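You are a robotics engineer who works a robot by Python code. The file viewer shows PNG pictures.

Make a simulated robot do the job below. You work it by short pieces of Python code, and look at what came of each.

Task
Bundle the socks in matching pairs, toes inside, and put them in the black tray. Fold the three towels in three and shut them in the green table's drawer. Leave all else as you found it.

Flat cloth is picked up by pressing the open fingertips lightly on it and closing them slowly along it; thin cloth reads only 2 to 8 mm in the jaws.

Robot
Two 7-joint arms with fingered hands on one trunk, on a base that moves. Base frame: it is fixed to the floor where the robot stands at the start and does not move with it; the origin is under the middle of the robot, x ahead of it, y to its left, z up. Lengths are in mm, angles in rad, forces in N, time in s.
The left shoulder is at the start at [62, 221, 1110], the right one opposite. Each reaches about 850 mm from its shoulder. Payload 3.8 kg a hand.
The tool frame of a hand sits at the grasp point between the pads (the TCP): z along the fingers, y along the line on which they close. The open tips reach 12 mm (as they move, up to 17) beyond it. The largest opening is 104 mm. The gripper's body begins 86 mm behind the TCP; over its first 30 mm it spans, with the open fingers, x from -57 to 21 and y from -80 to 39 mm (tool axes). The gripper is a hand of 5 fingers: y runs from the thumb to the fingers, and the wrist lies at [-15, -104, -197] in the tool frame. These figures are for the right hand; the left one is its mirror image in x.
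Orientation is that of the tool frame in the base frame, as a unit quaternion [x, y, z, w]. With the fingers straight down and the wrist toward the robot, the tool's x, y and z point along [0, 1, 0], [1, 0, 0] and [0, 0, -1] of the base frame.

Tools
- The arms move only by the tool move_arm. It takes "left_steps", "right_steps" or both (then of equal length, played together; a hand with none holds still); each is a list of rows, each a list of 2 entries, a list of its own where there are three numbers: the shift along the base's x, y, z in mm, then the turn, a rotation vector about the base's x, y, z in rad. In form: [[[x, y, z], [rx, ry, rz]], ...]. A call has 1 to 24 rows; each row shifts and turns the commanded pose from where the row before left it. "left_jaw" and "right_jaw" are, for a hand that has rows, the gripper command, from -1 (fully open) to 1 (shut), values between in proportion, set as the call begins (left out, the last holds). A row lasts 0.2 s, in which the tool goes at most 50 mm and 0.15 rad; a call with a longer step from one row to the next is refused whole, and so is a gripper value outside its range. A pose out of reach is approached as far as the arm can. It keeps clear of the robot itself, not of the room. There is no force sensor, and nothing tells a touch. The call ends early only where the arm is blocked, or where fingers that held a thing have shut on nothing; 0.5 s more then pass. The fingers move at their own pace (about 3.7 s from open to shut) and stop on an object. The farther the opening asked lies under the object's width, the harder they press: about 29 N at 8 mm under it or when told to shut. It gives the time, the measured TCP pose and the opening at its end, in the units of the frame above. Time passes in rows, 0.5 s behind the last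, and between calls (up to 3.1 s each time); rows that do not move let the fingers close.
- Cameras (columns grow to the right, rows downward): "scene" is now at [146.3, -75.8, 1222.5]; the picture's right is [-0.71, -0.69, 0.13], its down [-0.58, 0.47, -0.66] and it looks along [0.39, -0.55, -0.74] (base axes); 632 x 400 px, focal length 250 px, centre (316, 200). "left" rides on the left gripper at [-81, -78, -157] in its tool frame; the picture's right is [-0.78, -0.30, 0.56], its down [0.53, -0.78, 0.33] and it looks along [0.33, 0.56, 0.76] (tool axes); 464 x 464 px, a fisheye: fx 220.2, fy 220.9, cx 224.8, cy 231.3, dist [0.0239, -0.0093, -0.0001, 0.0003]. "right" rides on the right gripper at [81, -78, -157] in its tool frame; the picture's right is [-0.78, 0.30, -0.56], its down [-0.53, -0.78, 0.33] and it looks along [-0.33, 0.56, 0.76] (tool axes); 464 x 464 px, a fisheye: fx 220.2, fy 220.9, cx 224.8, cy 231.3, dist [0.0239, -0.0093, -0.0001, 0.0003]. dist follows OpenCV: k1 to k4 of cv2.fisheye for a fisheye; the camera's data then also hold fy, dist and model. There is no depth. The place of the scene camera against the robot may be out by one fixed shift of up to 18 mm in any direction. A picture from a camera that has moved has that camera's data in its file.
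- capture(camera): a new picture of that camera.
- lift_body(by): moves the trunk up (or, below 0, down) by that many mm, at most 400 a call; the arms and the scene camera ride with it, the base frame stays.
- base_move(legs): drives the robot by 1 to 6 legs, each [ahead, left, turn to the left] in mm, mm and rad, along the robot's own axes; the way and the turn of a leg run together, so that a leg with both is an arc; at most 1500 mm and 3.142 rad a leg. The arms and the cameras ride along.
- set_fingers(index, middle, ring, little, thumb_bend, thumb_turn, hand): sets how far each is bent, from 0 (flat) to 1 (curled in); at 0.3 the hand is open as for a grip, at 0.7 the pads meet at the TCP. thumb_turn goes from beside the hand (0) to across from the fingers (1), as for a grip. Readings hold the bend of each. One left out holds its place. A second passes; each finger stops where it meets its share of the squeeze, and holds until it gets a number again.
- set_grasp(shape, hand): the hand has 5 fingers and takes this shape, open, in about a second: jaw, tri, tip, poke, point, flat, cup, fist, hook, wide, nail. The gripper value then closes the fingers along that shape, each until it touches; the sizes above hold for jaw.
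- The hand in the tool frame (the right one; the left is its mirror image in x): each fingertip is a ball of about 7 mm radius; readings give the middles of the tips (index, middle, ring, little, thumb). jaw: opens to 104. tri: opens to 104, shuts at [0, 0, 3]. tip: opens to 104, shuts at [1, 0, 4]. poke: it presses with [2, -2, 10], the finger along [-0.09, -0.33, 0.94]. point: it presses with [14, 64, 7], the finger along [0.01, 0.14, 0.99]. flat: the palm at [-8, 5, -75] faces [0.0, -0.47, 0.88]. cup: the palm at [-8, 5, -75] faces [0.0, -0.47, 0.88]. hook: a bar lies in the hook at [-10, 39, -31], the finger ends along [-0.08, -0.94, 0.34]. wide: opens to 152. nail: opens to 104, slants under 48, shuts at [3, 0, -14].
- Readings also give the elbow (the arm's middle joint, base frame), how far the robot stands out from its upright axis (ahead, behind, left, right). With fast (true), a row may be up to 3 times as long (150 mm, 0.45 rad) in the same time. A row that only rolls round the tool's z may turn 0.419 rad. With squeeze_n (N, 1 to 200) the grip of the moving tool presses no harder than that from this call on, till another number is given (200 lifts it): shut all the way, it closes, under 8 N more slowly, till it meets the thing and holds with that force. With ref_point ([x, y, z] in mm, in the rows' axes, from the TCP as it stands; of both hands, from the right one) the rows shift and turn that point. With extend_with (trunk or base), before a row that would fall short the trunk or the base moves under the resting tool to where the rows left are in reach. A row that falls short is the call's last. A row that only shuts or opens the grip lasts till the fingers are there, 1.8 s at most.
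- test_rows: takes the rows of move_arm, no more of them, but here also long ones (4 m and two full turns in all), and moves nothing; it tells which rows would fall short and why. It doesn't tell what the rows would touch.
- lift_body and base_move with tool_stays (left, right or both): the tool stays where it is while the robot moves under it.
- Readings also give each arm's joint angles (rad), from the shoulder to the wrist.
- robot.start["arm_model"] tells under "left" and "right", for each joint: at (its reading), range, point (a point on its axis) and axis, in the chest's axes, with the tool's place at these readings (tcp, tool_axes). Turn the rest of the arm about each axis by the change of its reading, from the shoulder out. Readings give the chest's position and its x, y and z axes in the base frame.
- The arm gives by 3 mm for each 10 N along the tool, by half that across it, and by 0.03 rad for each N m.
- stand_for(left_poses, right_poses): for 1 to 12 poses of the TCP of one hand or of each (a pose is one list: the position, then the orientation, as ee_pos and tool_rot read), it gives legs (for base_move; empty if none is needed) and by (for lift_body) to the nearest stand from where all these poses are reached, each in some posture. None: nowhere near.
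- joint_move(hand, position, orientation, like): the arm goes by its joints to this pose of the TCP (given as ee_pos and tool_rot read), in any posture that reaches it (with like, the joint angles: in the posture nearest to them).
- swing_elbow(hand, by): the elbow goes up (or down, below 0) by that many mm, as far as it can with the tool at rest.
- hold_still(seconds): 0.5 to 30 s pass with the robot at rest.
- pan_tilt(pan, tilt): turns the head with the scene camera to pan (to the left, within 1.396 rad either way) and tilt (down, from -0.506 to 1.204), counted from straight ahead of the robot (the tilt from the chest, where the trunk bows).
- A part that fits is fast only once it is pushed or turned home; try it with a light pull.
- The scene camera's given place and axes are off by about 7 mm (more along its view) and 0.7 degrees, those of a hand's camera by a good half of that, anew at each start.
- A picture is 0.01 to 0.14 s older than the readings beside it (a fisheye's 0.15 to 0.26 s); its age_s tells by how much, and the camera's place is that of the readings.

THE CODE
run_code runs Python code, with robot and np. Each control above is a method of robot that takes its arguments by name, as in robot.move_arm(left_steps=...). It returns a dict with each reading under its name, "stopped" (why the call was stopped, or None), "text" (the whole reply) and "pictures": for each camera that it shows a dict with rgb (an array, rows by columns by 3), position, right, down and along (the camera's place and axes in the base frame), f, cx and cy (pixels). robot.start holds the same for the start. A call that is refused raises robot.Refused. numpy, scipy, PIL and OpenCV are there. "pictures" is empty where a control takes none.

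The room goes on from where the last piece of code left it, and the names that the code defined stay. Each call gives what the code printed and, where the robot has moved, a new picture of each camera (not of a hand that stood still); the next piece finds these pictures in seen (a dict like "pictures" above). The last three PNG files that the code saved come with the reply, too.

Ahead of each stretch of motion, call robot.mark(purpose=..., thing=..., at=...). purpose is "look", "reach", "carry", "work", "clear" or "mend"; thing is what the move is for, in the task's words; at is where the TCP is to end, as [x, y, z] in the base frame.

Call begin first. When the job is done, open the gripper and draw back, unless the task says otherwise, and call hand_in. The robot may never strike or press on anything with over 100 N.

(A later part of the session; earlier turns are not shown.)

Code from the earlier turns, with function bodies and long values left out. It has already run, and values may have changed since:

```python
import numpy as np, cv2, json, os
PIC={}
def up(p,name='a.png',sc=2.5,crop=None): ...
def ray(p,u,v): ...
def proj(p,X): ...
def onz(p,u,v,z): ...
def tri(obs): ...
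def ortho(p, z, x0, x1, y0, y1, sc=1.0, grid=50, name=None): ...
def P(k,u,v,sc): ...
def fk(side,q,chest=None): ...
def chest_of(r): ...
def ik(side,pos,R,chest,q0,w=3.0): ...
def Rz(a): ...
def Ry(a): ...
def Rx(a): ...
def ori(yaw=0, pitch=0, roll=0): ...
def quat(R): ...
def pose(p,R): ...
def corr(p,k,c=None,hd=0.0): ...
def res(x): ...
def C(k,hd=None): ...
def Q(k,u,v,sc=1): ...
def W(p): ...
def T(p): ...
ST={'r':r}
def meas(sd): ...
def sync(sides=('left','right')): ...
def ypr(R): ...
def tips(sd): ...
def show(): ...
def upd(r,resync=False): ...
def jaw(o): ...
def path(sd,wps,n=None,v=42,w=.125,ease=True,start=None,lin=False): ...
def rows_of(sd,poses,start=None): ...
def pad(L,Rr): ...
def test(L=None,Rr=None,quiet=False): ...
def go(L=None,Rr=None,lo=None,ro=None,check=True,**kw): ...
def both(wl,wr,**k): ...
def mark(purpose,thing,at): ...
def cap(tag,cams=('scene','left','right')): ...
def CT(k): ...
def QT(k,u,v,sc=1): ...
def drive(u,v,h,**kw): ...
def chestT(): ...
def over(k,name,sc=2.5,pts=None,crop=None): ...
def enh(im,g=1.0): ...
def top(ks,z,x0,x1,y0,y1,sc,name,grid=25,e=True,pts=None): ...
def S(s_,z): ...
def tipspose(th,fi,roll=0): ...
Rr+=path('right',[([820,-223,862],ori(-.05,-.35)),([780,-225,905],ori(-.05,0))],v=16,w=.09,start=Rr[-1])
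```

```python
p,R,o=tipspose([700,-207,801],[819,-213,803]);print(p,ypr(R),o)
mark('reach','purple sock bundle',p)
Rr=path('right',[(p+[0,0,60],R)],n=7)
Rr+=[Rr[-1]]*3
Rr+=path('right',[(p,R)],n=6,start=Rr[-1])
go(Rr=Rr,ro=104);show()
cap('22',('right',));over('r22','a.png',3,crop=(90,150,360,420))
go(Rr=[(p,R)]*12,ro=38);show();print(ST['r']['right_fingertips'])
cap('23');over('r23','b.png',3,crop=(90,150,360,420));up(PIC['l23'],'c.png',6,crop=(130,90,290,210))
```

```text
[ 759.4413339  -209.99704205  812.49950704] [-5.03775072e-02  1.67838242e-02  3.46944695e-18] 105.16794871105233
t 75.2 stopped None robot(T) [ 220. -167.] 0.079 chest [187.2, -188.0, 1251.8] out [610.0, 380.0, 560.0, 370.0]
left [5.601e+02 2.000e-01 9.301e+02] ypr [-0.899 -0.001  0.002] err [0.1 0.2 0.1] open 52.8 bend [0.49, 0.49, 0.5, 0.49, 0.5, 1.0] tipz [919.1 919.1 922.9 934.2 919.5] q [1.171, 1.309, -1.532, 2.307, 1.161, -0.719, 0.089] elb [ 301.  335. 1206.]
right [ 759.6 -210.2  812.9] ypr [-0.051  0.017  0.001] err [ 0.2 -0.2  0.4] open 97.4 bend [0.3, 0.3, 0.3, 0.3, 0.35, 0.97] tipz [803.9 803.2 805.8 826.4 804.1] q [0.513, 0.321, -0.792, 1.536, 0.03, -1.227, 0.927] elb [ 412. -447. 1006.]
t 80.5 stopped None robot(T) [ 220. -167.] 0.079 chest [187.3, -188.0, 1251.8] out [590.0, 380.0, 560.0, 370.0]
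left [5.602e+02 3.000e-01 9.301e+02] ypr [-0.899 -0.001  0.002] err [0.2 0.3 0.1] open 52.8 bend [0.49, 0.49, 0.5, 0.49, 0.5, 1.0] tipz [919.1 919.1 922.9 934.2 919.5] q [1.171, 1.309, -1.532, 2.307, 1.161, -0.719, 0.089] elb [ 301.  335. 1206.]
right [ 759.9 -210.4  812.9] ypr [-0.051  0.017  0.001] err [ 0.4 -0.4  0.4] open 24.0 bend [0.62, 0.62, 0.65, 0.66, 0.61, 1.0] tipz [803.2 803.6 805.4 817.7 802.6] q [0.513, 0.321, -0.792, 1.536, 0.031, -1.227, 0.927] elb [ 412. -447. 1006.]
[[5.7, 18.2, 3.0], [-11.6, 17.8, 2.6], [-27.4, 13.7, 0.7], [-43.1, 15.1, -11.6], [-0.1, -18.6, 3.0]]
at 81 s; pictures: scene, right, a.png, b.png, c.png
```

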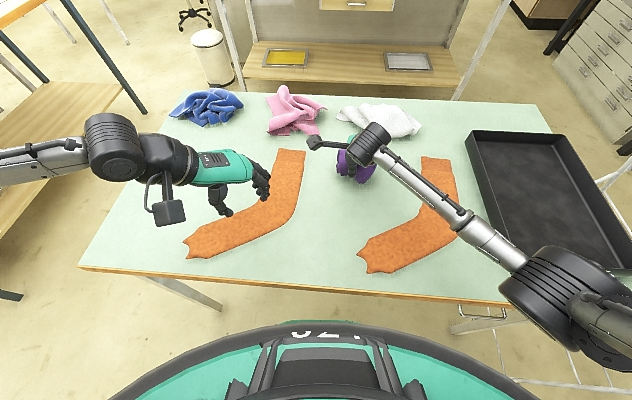

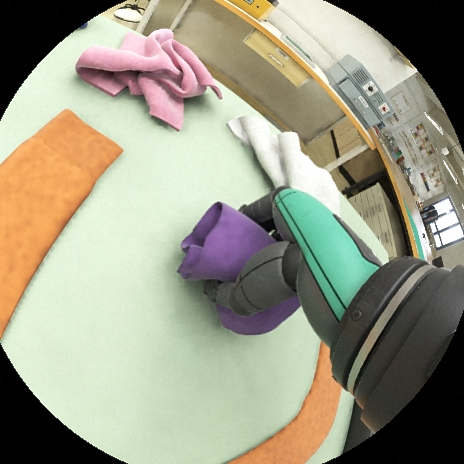

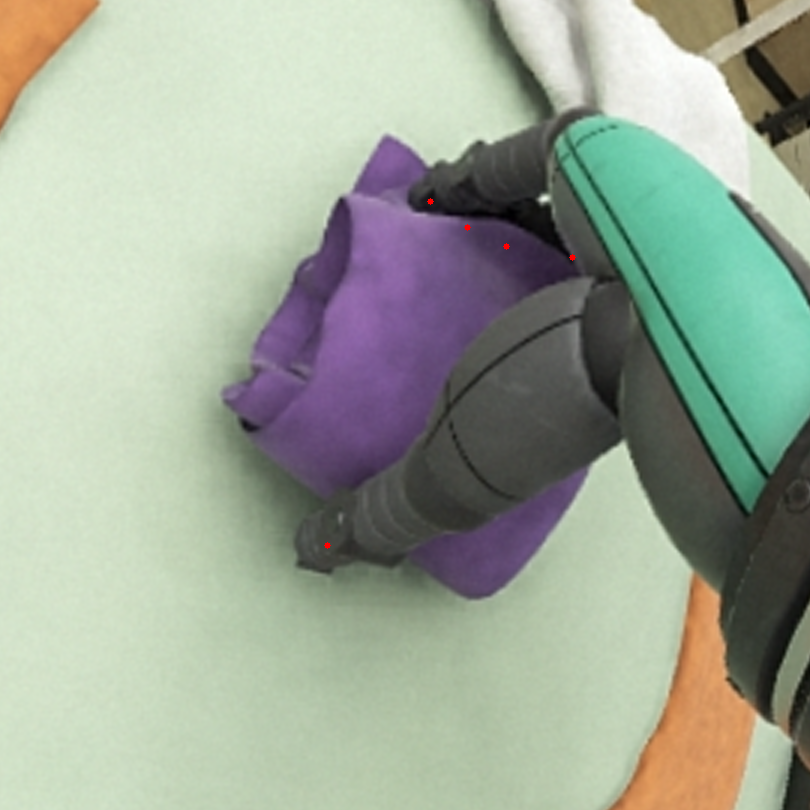

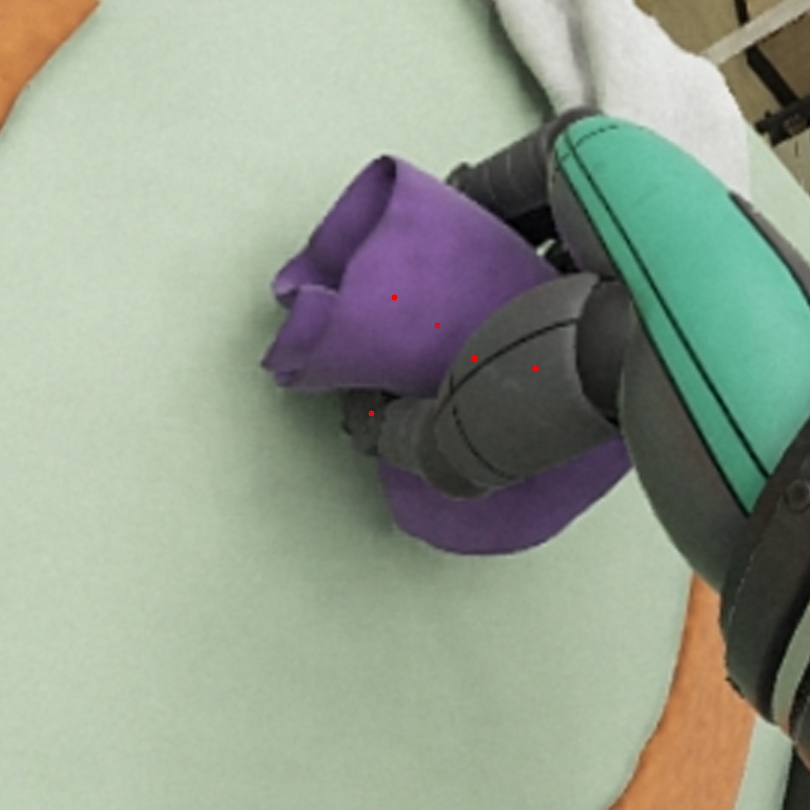

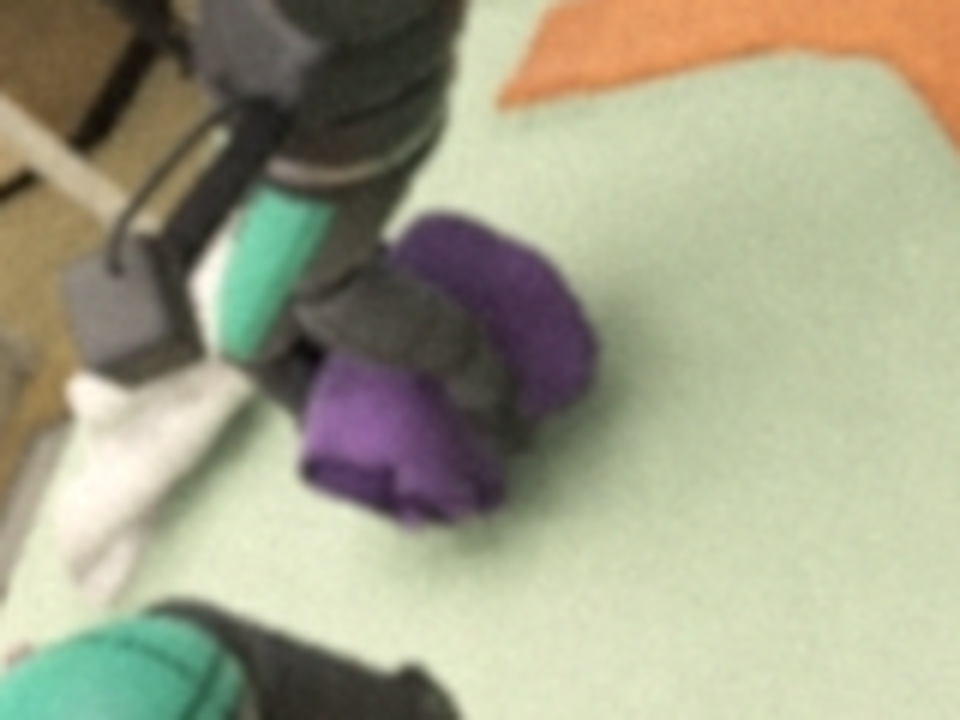

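```python
mark('carry','purple sock bundle',[790,-650,822])
Rr=path('right',[(p+[0,-5,50],R),(p+[5,-60,105],R)],v=22)
go(Rr=Rr);show()
cap('24');over('r24','b.png',3,crop=(90,150,360,420));up(PIC['l24'],'c.png',6,crop=(130,40,290,180))
for n,a in {'rimFL':(467,130),'rimNL':(517,263),'botNL':(504,265)}.items(): print(n,[onz(*QT('s24',*a),z).round(0) for z in(800,850,860)])
ortho(CT('s24'),805,450,1000,-850,-400,1.8,50,'a.png');
```

```text
t 82.7 stopped None robot(T) [ 220. -167.] 0.081 chest [187.1, -188.3, 1252.1] out [590.0, 380.0, 560.0, 420.0]
left [5.603e+02 2.000e-01 9.301e+02] ypr [-0.899 -0.001  0.002] err [0.3 0.2 0.1] open 52.8 bend [0.49, 0.49, 0.5, 0.49, 0.5, 1.0] tipz [919.1 919.1 922.9 934.2 919.5] q [1.171, 1.309, -1.532, 2.307, 1.161, -0.719, 0.089] elb [ 301.  335. 1206.]
right [ 764.4 -270.   917.8] ypr [-0.051  0.018  0.003] err [-0.  -0.   0.3] open 23.5 bend [0.62, 0.62, 0.65, 0.66, 0.61, 1.0] tipz [908.1 907.3 910.3 922.6 908.3] q [0.557, 0.483, -0.644, 1.808, 0.229, -1.438, 0.801] elb [ 420. -495. 1029.]
rimFL [array([ 951., -560.,  800.]), array([ 892., -522.,  850.]), array([ 880., -515.,  860.])]
rimNL [array([ 536., -569.,  800.]), array([ 516., -530.,  850.]), array([ 512., -522.,  860.])]
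botNL [array([ 529., -540.,  800.]), array([ 510., -504.,  850.]), array([ 506., -497.,  860.])]
at 83 s; pictures: scene, right, b.png, c.png, a.png
```

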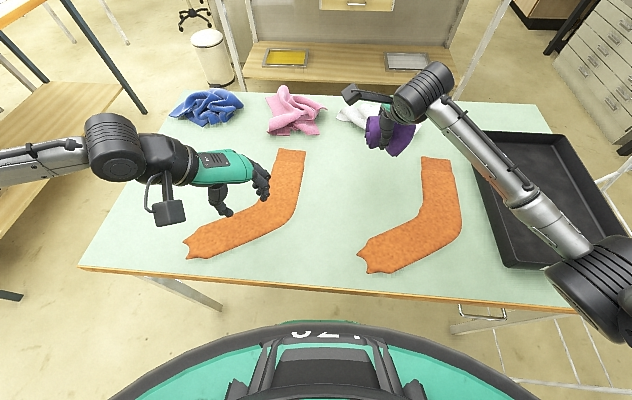

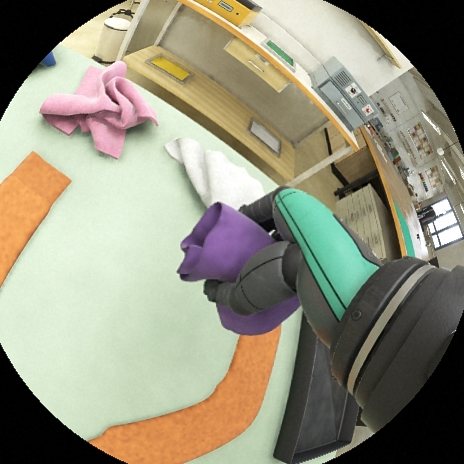

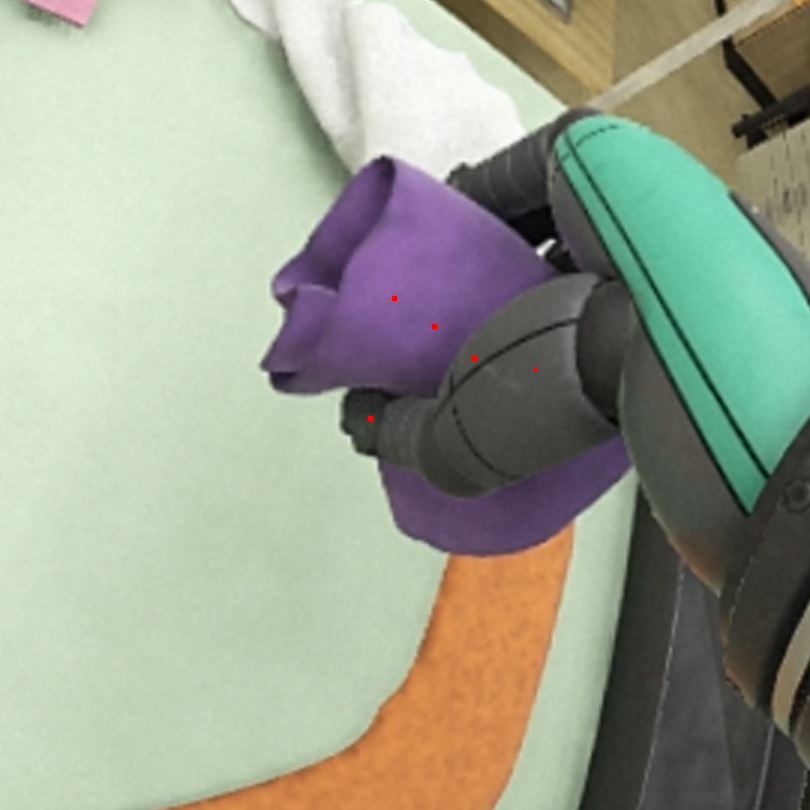

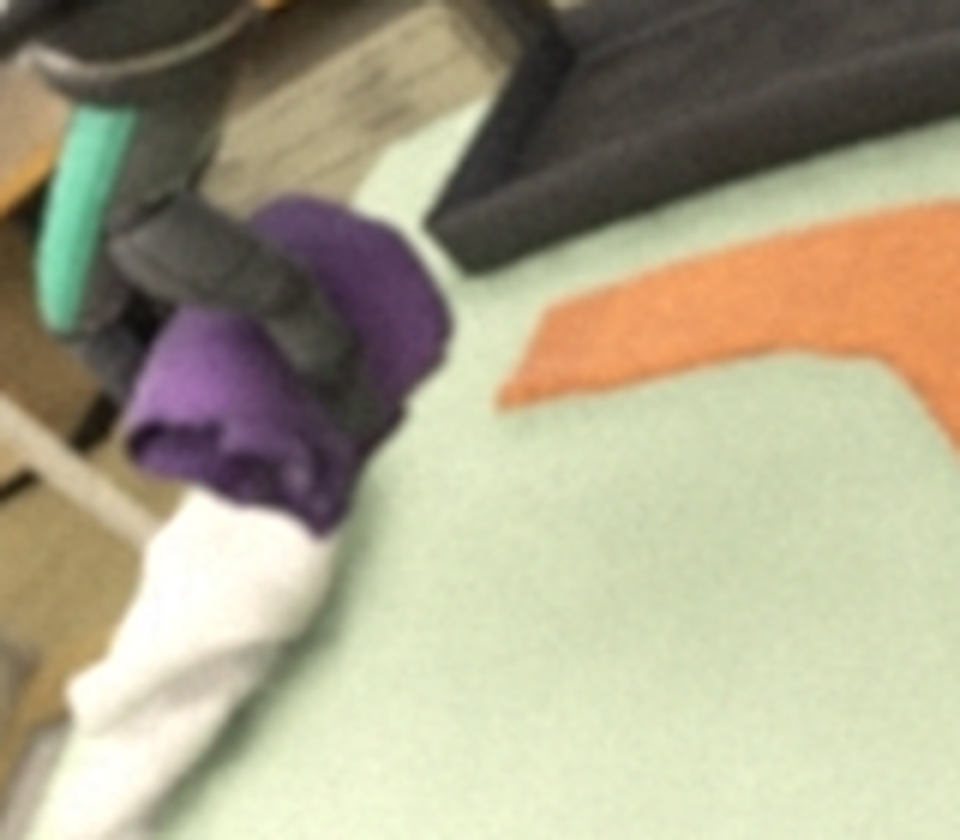

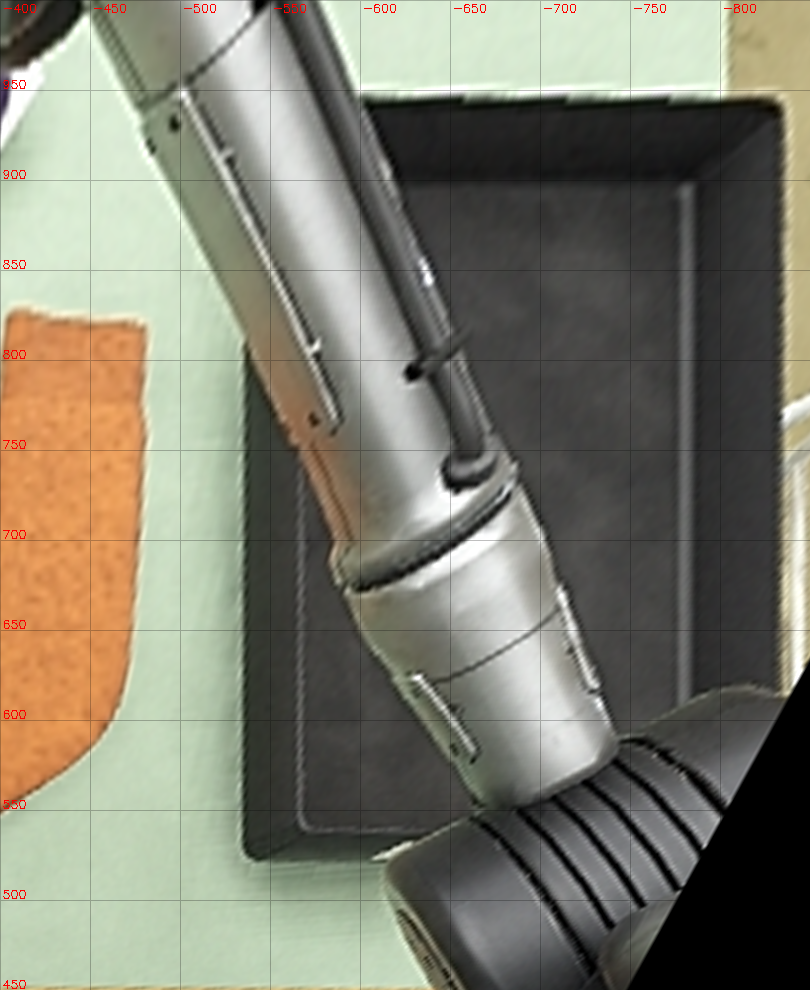

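```python
q=np.array([795,-645,820.])
Rr=path('right',[(q+[-5,60,95],R),(q+[0,0,50],R),(q,R)],v=35)
go(Rr=Rr);show()
mark('clear','purple sock bundle',q+[0,0,100])
Rr=[(q,R)]*10+path('right',[(q+[0,0,95],R)],v=22)
go(Rr=Rr,ro=88);show()
cap('25');over('r25','b.png',3,crop=(70,150,340,420));up(PIC['s25'],'c.png',5,crop=(450,110,632,270))
```

```text
t 86.9 stopped None robot(T) [ 220. -167.] 0.079 chest [187.4, -188.2, 1251.4] out [590.0, 380.0, 560.0, 580.0]
left [5.603e+02 2.000e-01 9.301e+02] ypr [-0.899 -0.001  0.002] err [0.3 0.2 0.1] open 52.8 bend [0.49, 0.49, 0.5, 0.49, 0.5, 1.0] tipz [919.1 919.1 922.9 934.2 919.5] q [1.173, 1.309, -1.531, 2.309, 1.161, -0.721, 0.089] elb [ 301.  335. 1206.]
right [ 794.4 -645.2  819.8] ypr [-0.053  0.021  0.   ] err [-0.6 -0.2 -0.2] open 23.3 bend [0.62, 0.62, 0.65, 0.66, 0.61, 1.0] tipz [810.2 809.4 812.4 824.7 810.3] q [0.377, 0.881, -0.258, 1.143, 0.962, -0.77, -0.065] elb [ 366. -599. 1077.]
t 91.4 stopped None robot(T) [ 220. -167.] 0.079 chest [187.0, -188.3, 1252.4] out [610.0, 380.0, 560.0, 580.0]
left [5.603e+02 1.000e-01 9.300e+02] ypr [-0.899 -0.001  0.002] err [0.3 0.1 0. ] open 52.8 bend [0.49, 0.49, 0.5, 0.49, 0.5, 1.0] tipz [919.  919.  922.8 934.1 919.4] q [1.171, 1.307, -1.532, 2.307, 1.159, -0.719, 0.089] elb [ 301.  335. 1206.]
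right [ 794.4 -645.7  914.4] ypr [-0.053  0.021  0.   ] err [-0.6 -0.7 -0.6] open 86.4 bend [0.36, 0.36, 0.36, 0.36, 0.37, 0.98] tipz [904.5 904.5 908.1 924.7 903.3] q [0.375, 1.031, -0.209, 1.353, 1.005, -0.941, 0.058] elb [ 357. -627. 1113.]
at 91 s; pictures: scene, right, b.png, c.png
```

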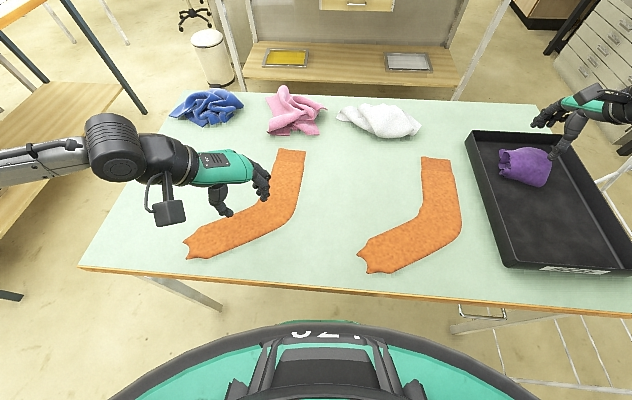

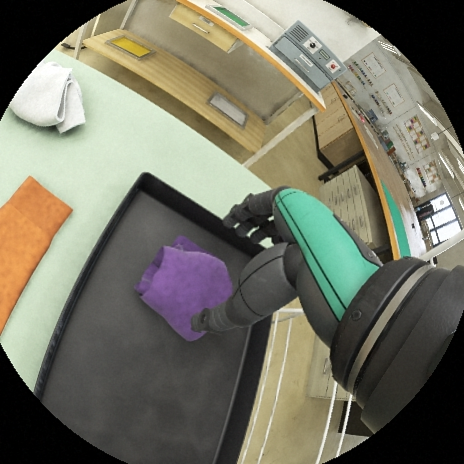

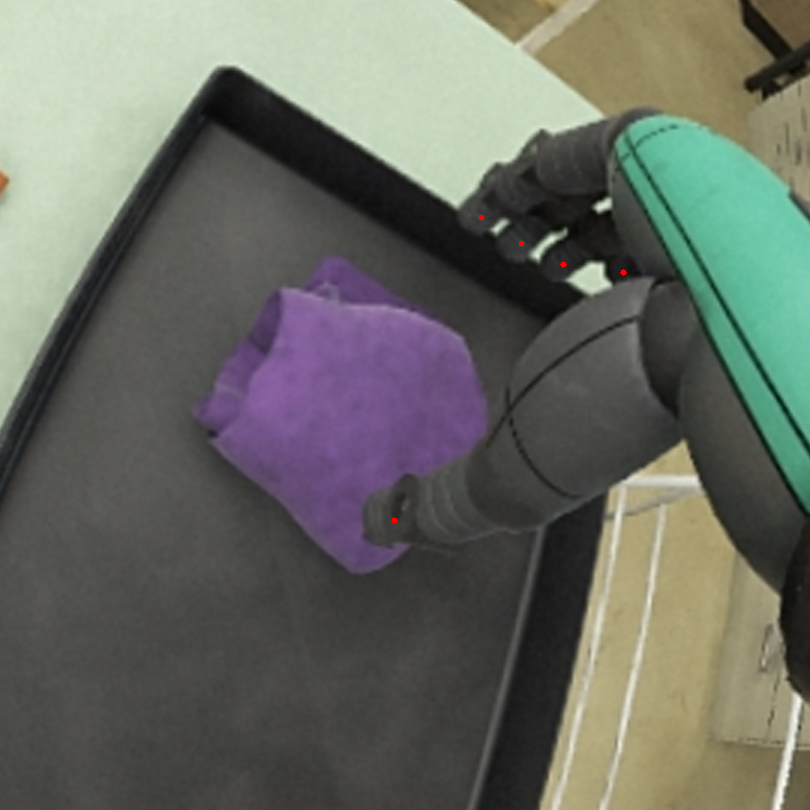

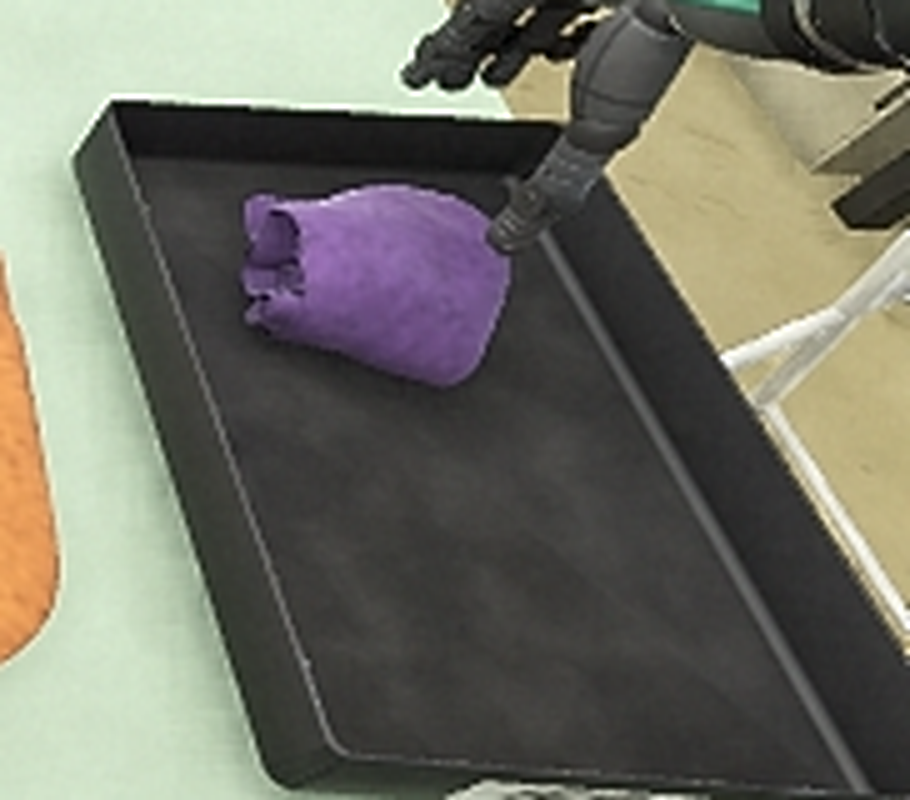

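```python
ortho(CT('s25'),803,450,880,-500,200,2.2,25,'a.png');
```

```text
at 91 s; pictures: a.png
```

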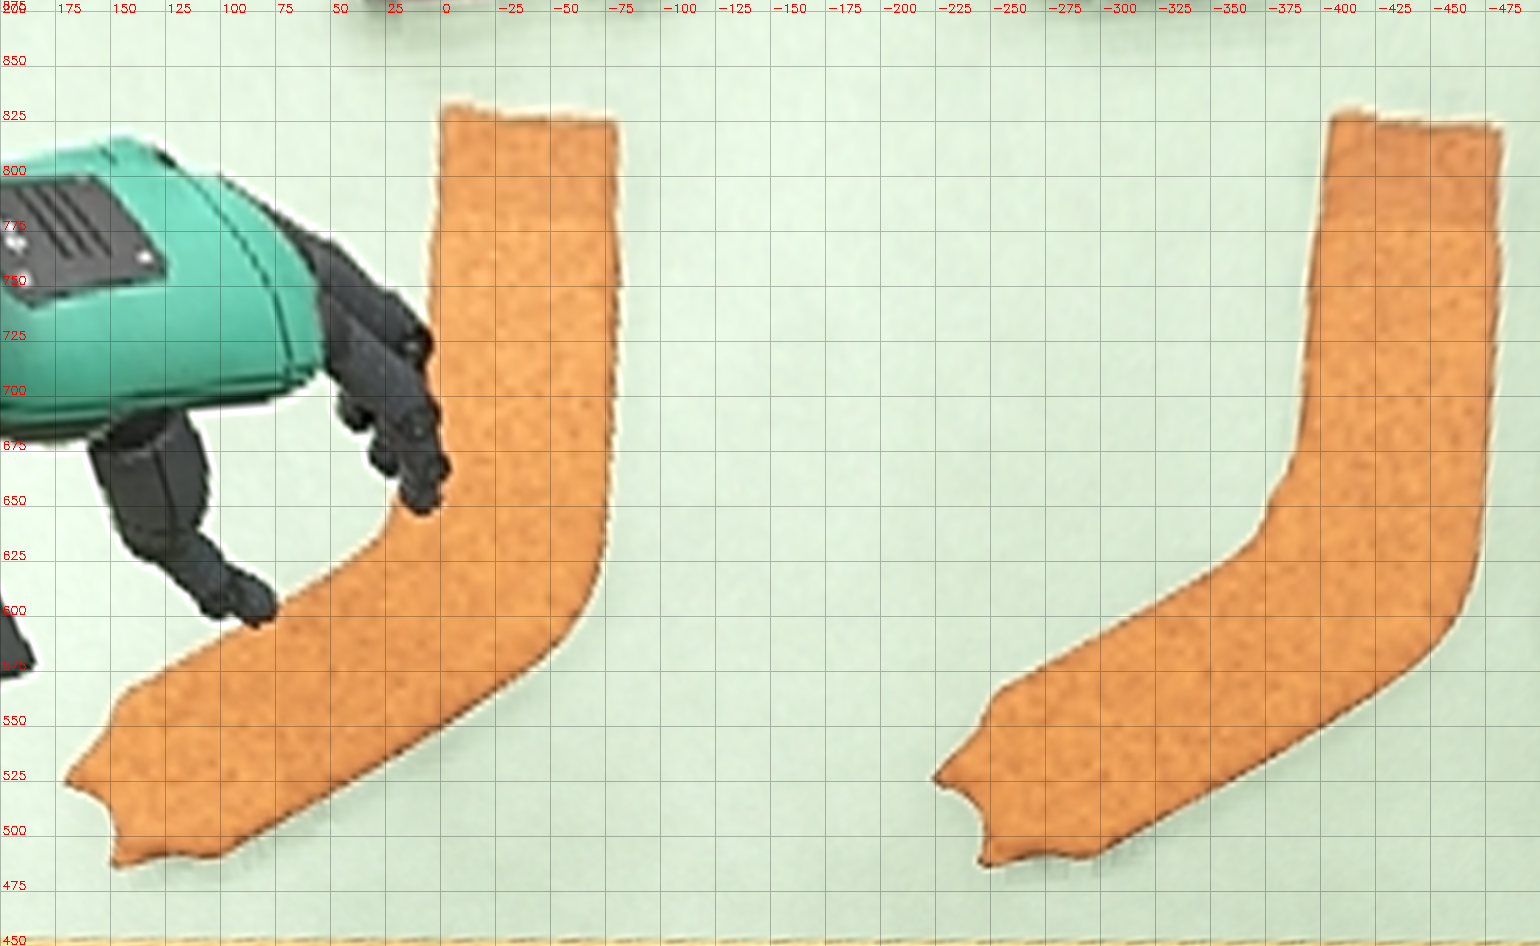

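```python
yw=-1.05;fd=np.array([np.cos(yw),np.sin(yw),0]);t0=np.array([510,-246,0.])
gl=S(36,811.5);gr=np.array([786,-440,810.5]);Rl=ori(yw);Rq=ori(-0.03)
mark('reach','orange sock',gl)
L,Rr=both([(gl+[5,50,75],Rl),(gl+[0,0,25],Rl)],[(gr+[0,-50,85],Rq),(gr+[0,0,25],Rq)],v=35)
L+=path('left',[(gl,Rl)],n=3,ease=False,start=L[-1]);Rr+=path('right',[(gr,Rq)],n=3,ease=False,start=Rr[-1])
go(L,Rr,lo=42,ro=42);show()
cap('26',('left','right'));over('l26','a.png',3,crop=(130,150,350,370));over('r26','b.png',3,crop=(110,170,330,390))
```

```text
t 94.7 stopped None robot(T) [ 220. -167.] 0.079 chest [186.1, -187.5, 1251.3] out [610.0, 380.0, 350.0, 480.0]
left [ 528.6 -278.4  815.2] ypr [-1.05  0.01 -0.  ] err [ 0.7 -1.1  3.7] open 42.2 bend [0.55, 0.55, 0.54, 0.53, 0.53, 1.0] tipz [804.6 805.6 809.2 820.2 805.2] q [0.956, 0.342, -1.677, 1.838, 0.522, -0.871, 0.6] elb [ 444.  142. 1072.]
right [ 786.2 -440.2  812.8] ypr [-0.028  0.007 -0.004] err [ 0.2 -0.2  2.3] open 42.7 bend [0.54, 0.54, 0.53, 0.53, 0.53, 1.0] tipz [801.9 801.1 806.4 818.7 802.4] q [0.361, 0.71, -0.459, 1.534, 0.456, -0.962, 0.524] elb [ 370. -559. 1039.]
at 95 s; pictures: scene, right, left, a.png, b.png
```

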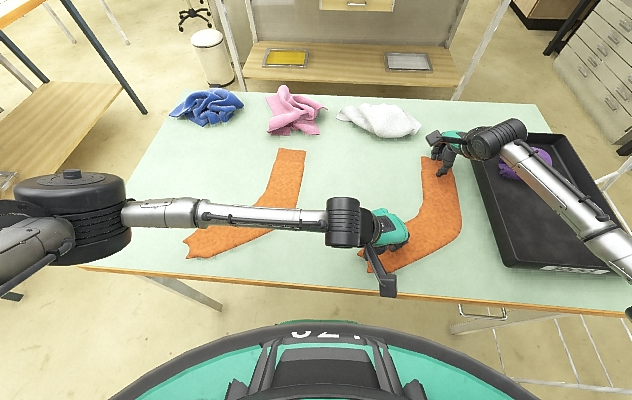

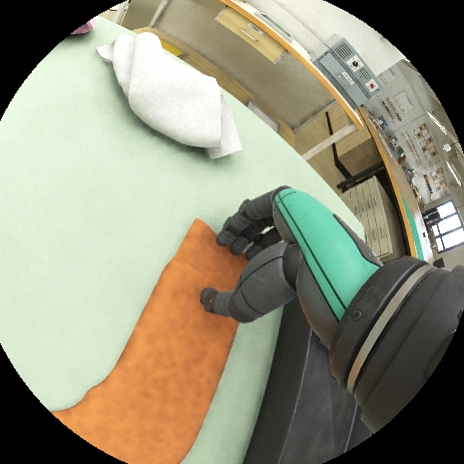

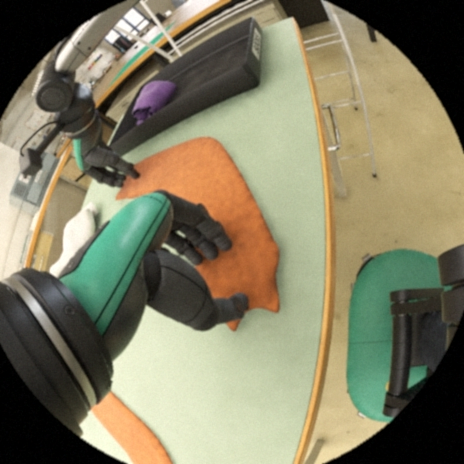

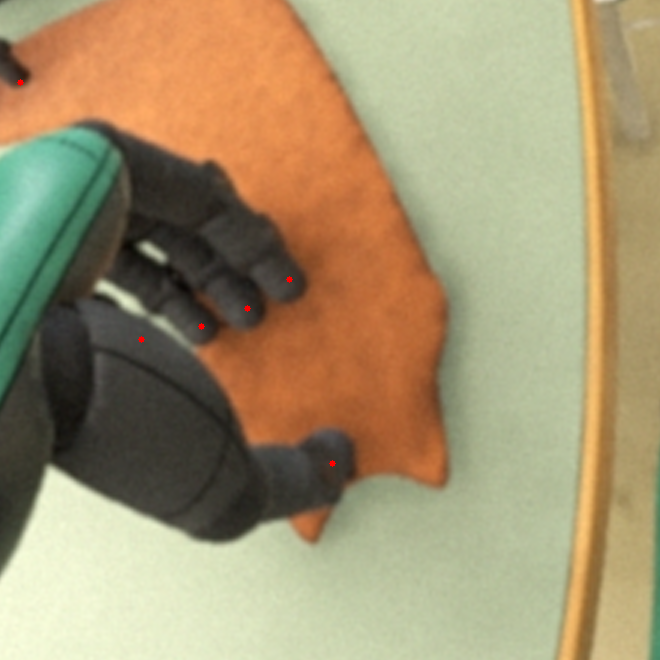

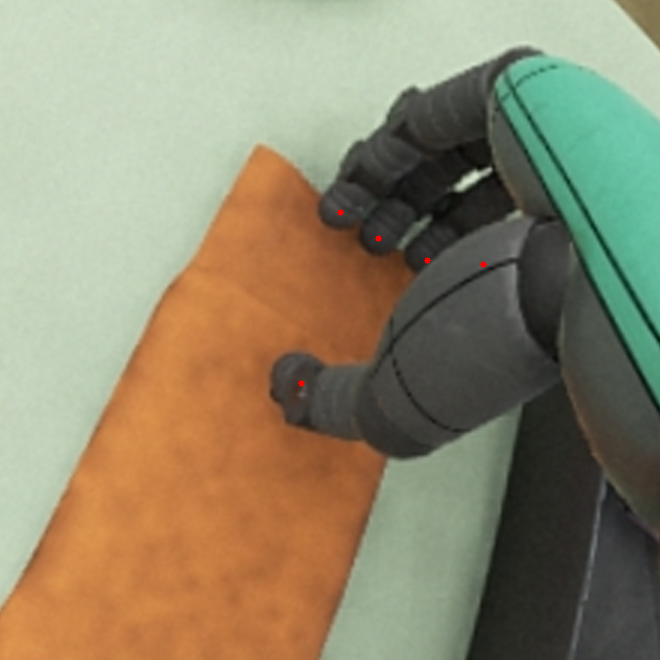

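```python
al=gl+21*fd;ar=gr+[-21,0,0]
L=path('left',[(al+[0,0,.5],Rl)],n=8,ease=False);Rr=path('right',[(ar,Rq)],n=8,ease=False)
L+=[L[-1]]*2;Rr+=[Rr[-1]]*2
go(L,Rr,lo=0,ro=0)
tl=al+[0,395,0];tr=ar+[2,404,0];nh=np.array([-.47,-.88,0])
mark('carry','orange sock',tl+[0,0,8])
L,Rr=both([(al+[0,5,50],None),(al+[0,50,125],None)],[(ar+[0,5,50],None),(ar+[0,50,125],None)],v=25)
go(L,Rr);show()
cap('27');up(PIC['s27'],'a.png',5,crop=(310,110,480,280))
```

```text
t 99.5 stopped None robot(T) [ 220. -167.] 0.079 chest [187.3, -188.1, 1251.5] out [570.0, 380.0, 380.0, 490.0]
left [ 538.8 -245.   937.2] ypr [-1.05   0.002  0.002] err [0.4 0.5 0.7] open 0.0 bend [0.7, 0.71, 0.72, 0.72, 0.7, 1.0] tipz [925.  925.9 930.5 942.9 926.9] q [1.143, 0.475, -1.525, 2.115, 0.789, -1.072, 0.562] elb [ 462.  180. 1126.]
right [ 764.8 -390.1  935.2] ypr [-0.028  0.002 -0.001] err [-0.2 -0.1 -0.3] open 0.0 bend [0.68, 0.71, 0.72, 0.72, 0.7, 1.0] tipz [923.7 923.7 928.5 940.4 924.9] q [0.45, 0.763, -0.436, 1.876, 0.496, -1.333, 0.641] elb [ 387. -569. 1058.]
at 101 s; pictures: scene, right, left, a.png
```

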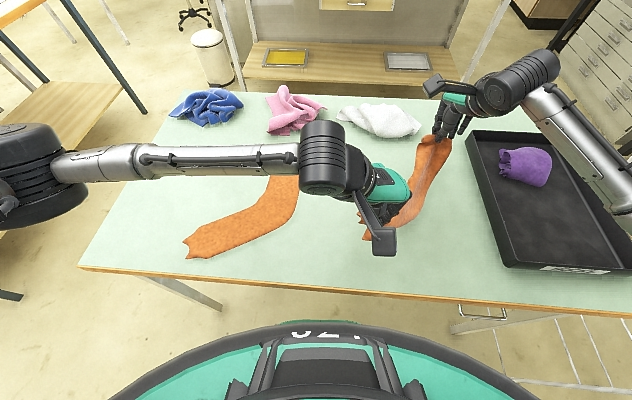

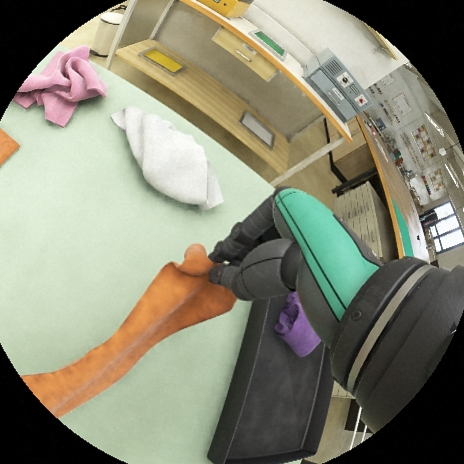

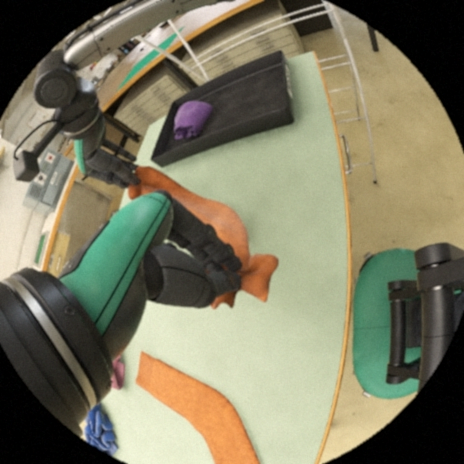

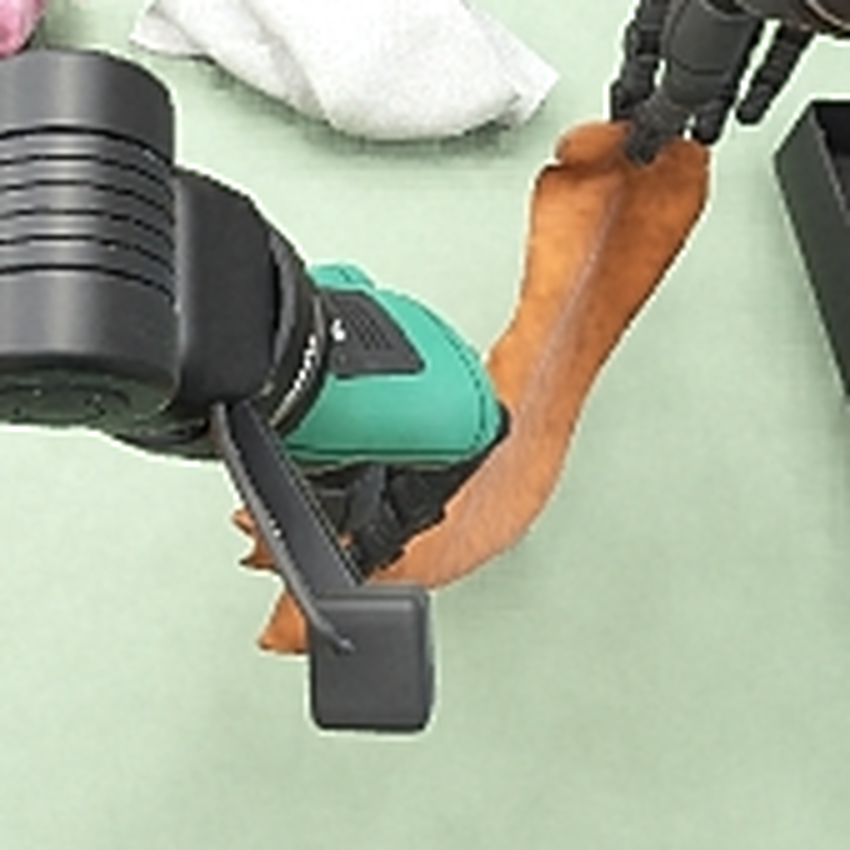

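```python
print(tri([QT('s27',416,215),QT('l27',243,224)]))
for z in(820,840,860,880): print(onz(*QT('s27',416,215),z).round(0),onz(*QT('l27',243,224),z).round(0))
up(PIC['r27'],'a.png',3,crop=(0,200,280,440));up(PIC['l27'],'b.png',4,crop=(100,140,300,320))
```

```text
(array([ 908.1, -550.4,  338.2]), [3.8, 3.8])
[ 627. -360.  820.] [ 603. -340.  820.]
[ 615. -352.  840.] [ 590. -331.  840.]
[ 603. -344.  860.] [ 578. -322.  860.]
[ 591. -336.  880.] [ 565. -313.  880.]
at 101 s; pictures: a.png, b.png
```

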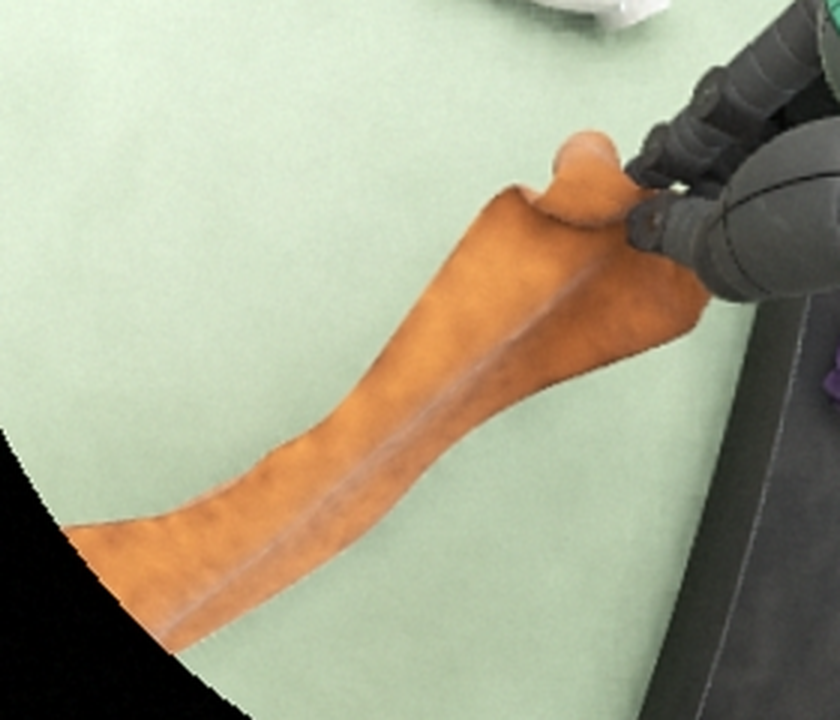

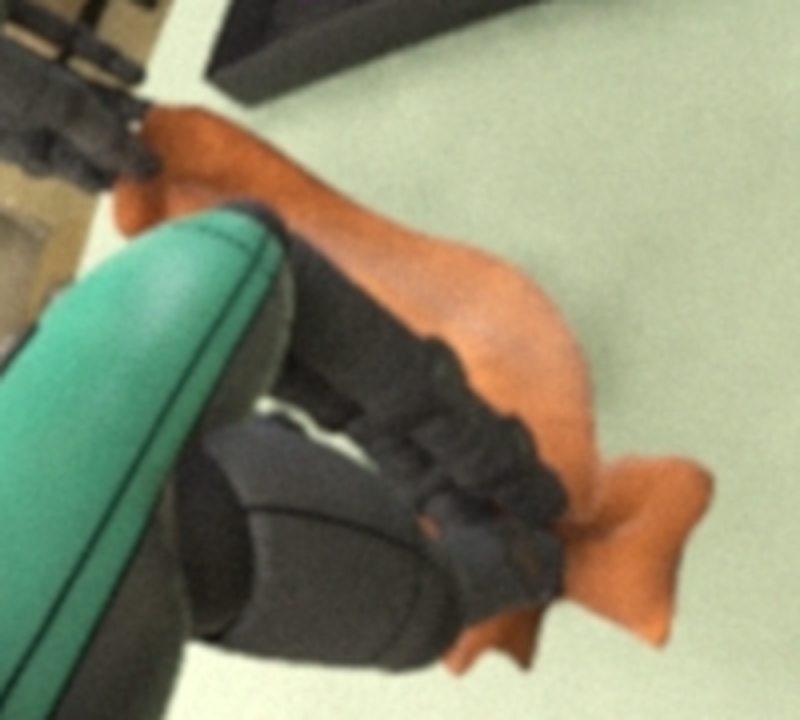

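```python
arc=[(150,138),(75,118),(47,96),(21,58),(6,28),(0,8)]
L1,R1=both([(tl+[-30,-220,138],None),(tl+75*nh+[0,0,118],None)],[(tr+[-30,-220,138],None),(tr+75*nh+[0,0,118],None)],v=35,ease=True)
L2=path('left',[(tl+o*nh+[0,0,z],None) for o,z in arc[2:]],n=9,start=L1[-1])
R2=path('right',[(tr+o*nh+[0,0,z],None) for o,z in arc[2:]],n=9,start=R1[-1])
go(L1+L2,R1+R2);show()
cap('28');ortho(CT('s28'),806,450,880,-150,220,2.2,25,'a.png');up(PIC['l28'],'b.png',2.5)
```

```text
t 104.9 stopped None robot(T) [ 220. -167.] 0.079 chest [187.1, -188.1, 1251.8] out [600.0, 380.0, 570.0, 340.0]
left [538.9  99.2 819.9] ypr [-1.054e+00 -1.000e-03 -6.000e-03] err [ 0.5 -0.3  0.4] open 0.0 bend [0.7, 0.71, 0.72, 0.72, 0.7, 1.0] tipz [807.7 808.5 813.  825.2 809.6] q [0.958, 1.398, -1.599, 1.998, 1.686, -0.475, -0.822] elb [ 268.  341. 1201.]
right [766.8 -36.1 818.7] ypr [-0.026 -0.002  0.001] err [-0.2 -0.1  0.2] open 0.0 bend [0.68, 0.71, 0.72, 0.72, 0.7, 1.0] tipz [807.2 807.2 812.  823.7 808.4] q [0.916, -0.073, -1.227, 0.99, 0.18, -1.199, 1.227] elb [ 484. -320. 1071.]
at 105 s; pictures: scene, right, left, a.png, b.png
```

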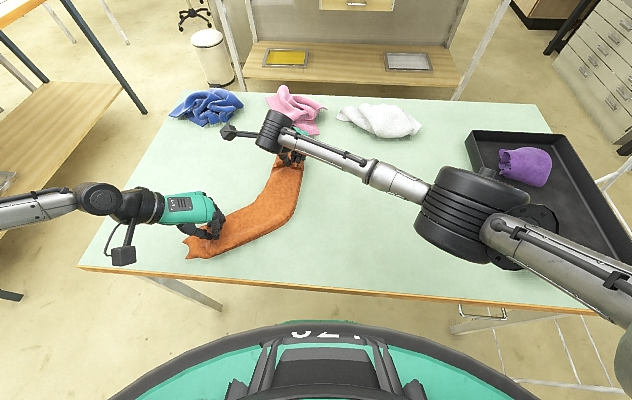

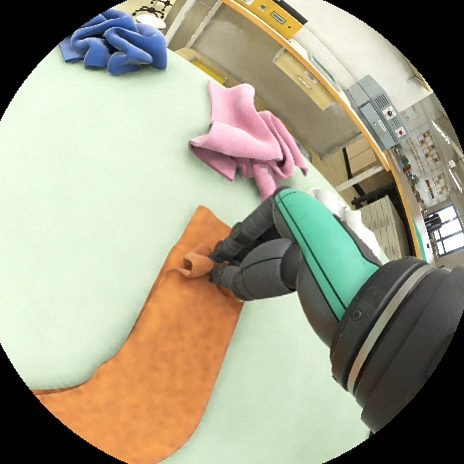

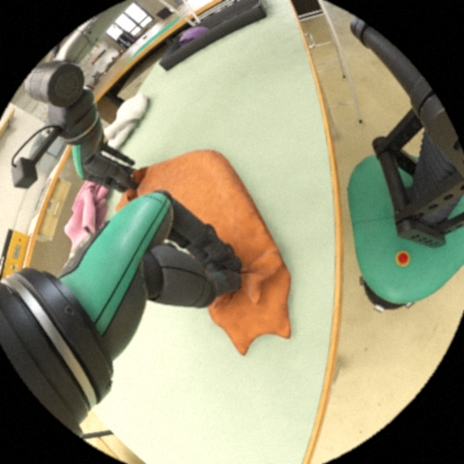

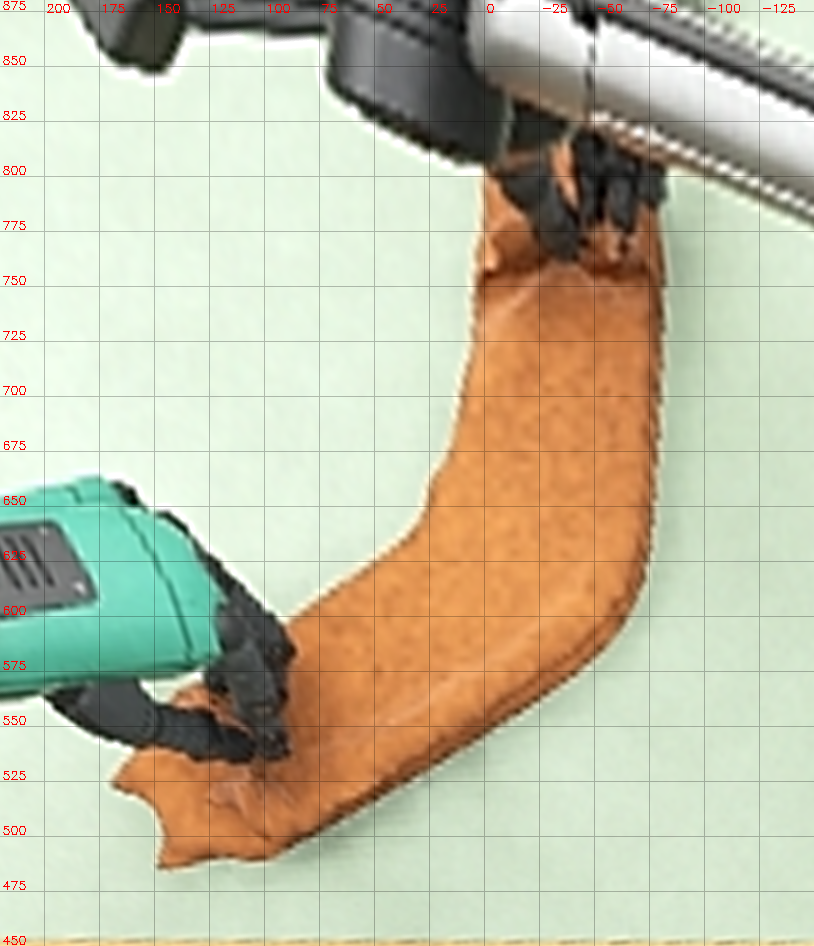

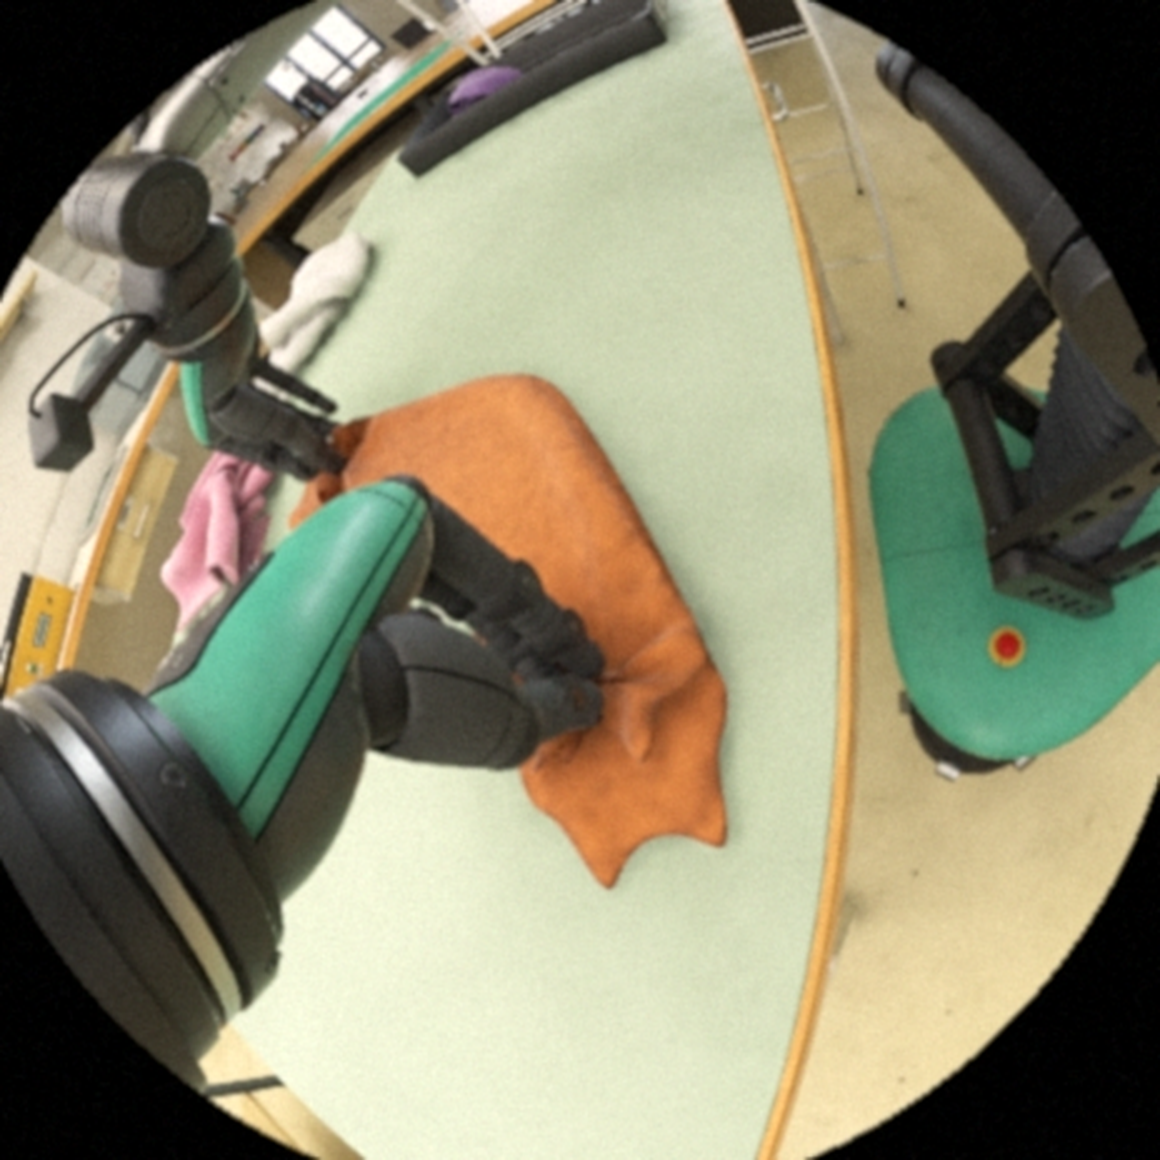

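```python
t0=np.array([510,149,0.])
mark('clear','orange sock',S(41,845))
L=path('left',[(S(35,818.5),None)],n=8,ease=False);Rr=path('right',[(tr+[23,0,7.5],None)],n=8,ease=False)
L+=path('left',[(S(41,845),ori(yw,.07))],n=4,start=L[-1]);Rr+=path('right',[(tr+[23,-5,55],None),([770,-190,915],ori(0))],v=35,start=Rr[-1])
go(L,Rr,lo=54,ro=46);show()
cap('29');top(['s29','l29'],808,450,860,-110,190,2.4,'a.png')
```

```text
t 108.5 stopped None robot(T) [ 220. -167.] 0.081 chest [187.2, -188.2, 1251.5] out [610.0, 380.0, 580.0, 420.0]
left [530.9 112.8 845.7] ypr [-1.052  0.071 -0.003] err [ 0.5 -0.6  0.7] open 53.8 bend [0.49, 0.49, 0.49, 0.49, 0.5, 1.0] tipz [837.7 837.  840.7 852.7 833. ] q [0.941, 1.51, -1.562, 2.044, 1.939, -0.464, -1.072] elb [ 243.  347. 1220.]
right [ 769.7 -190.1  914.2] ypr [0.002 0.004 0.004] err [-0.3 -0.1 -0.8] open 47.0 bend [0.52, 0.52, 0.52, 0.52, 0.51, 1.0] tipz [903.2 903.  907.2 919.  904.5] q [1.093, 0.539, -1.319, 1.662, 0.522, -1.314, 1.22] elb [ 504. -494. 1123.]
at 108 s; pictures: scene, right, left, a.png
```

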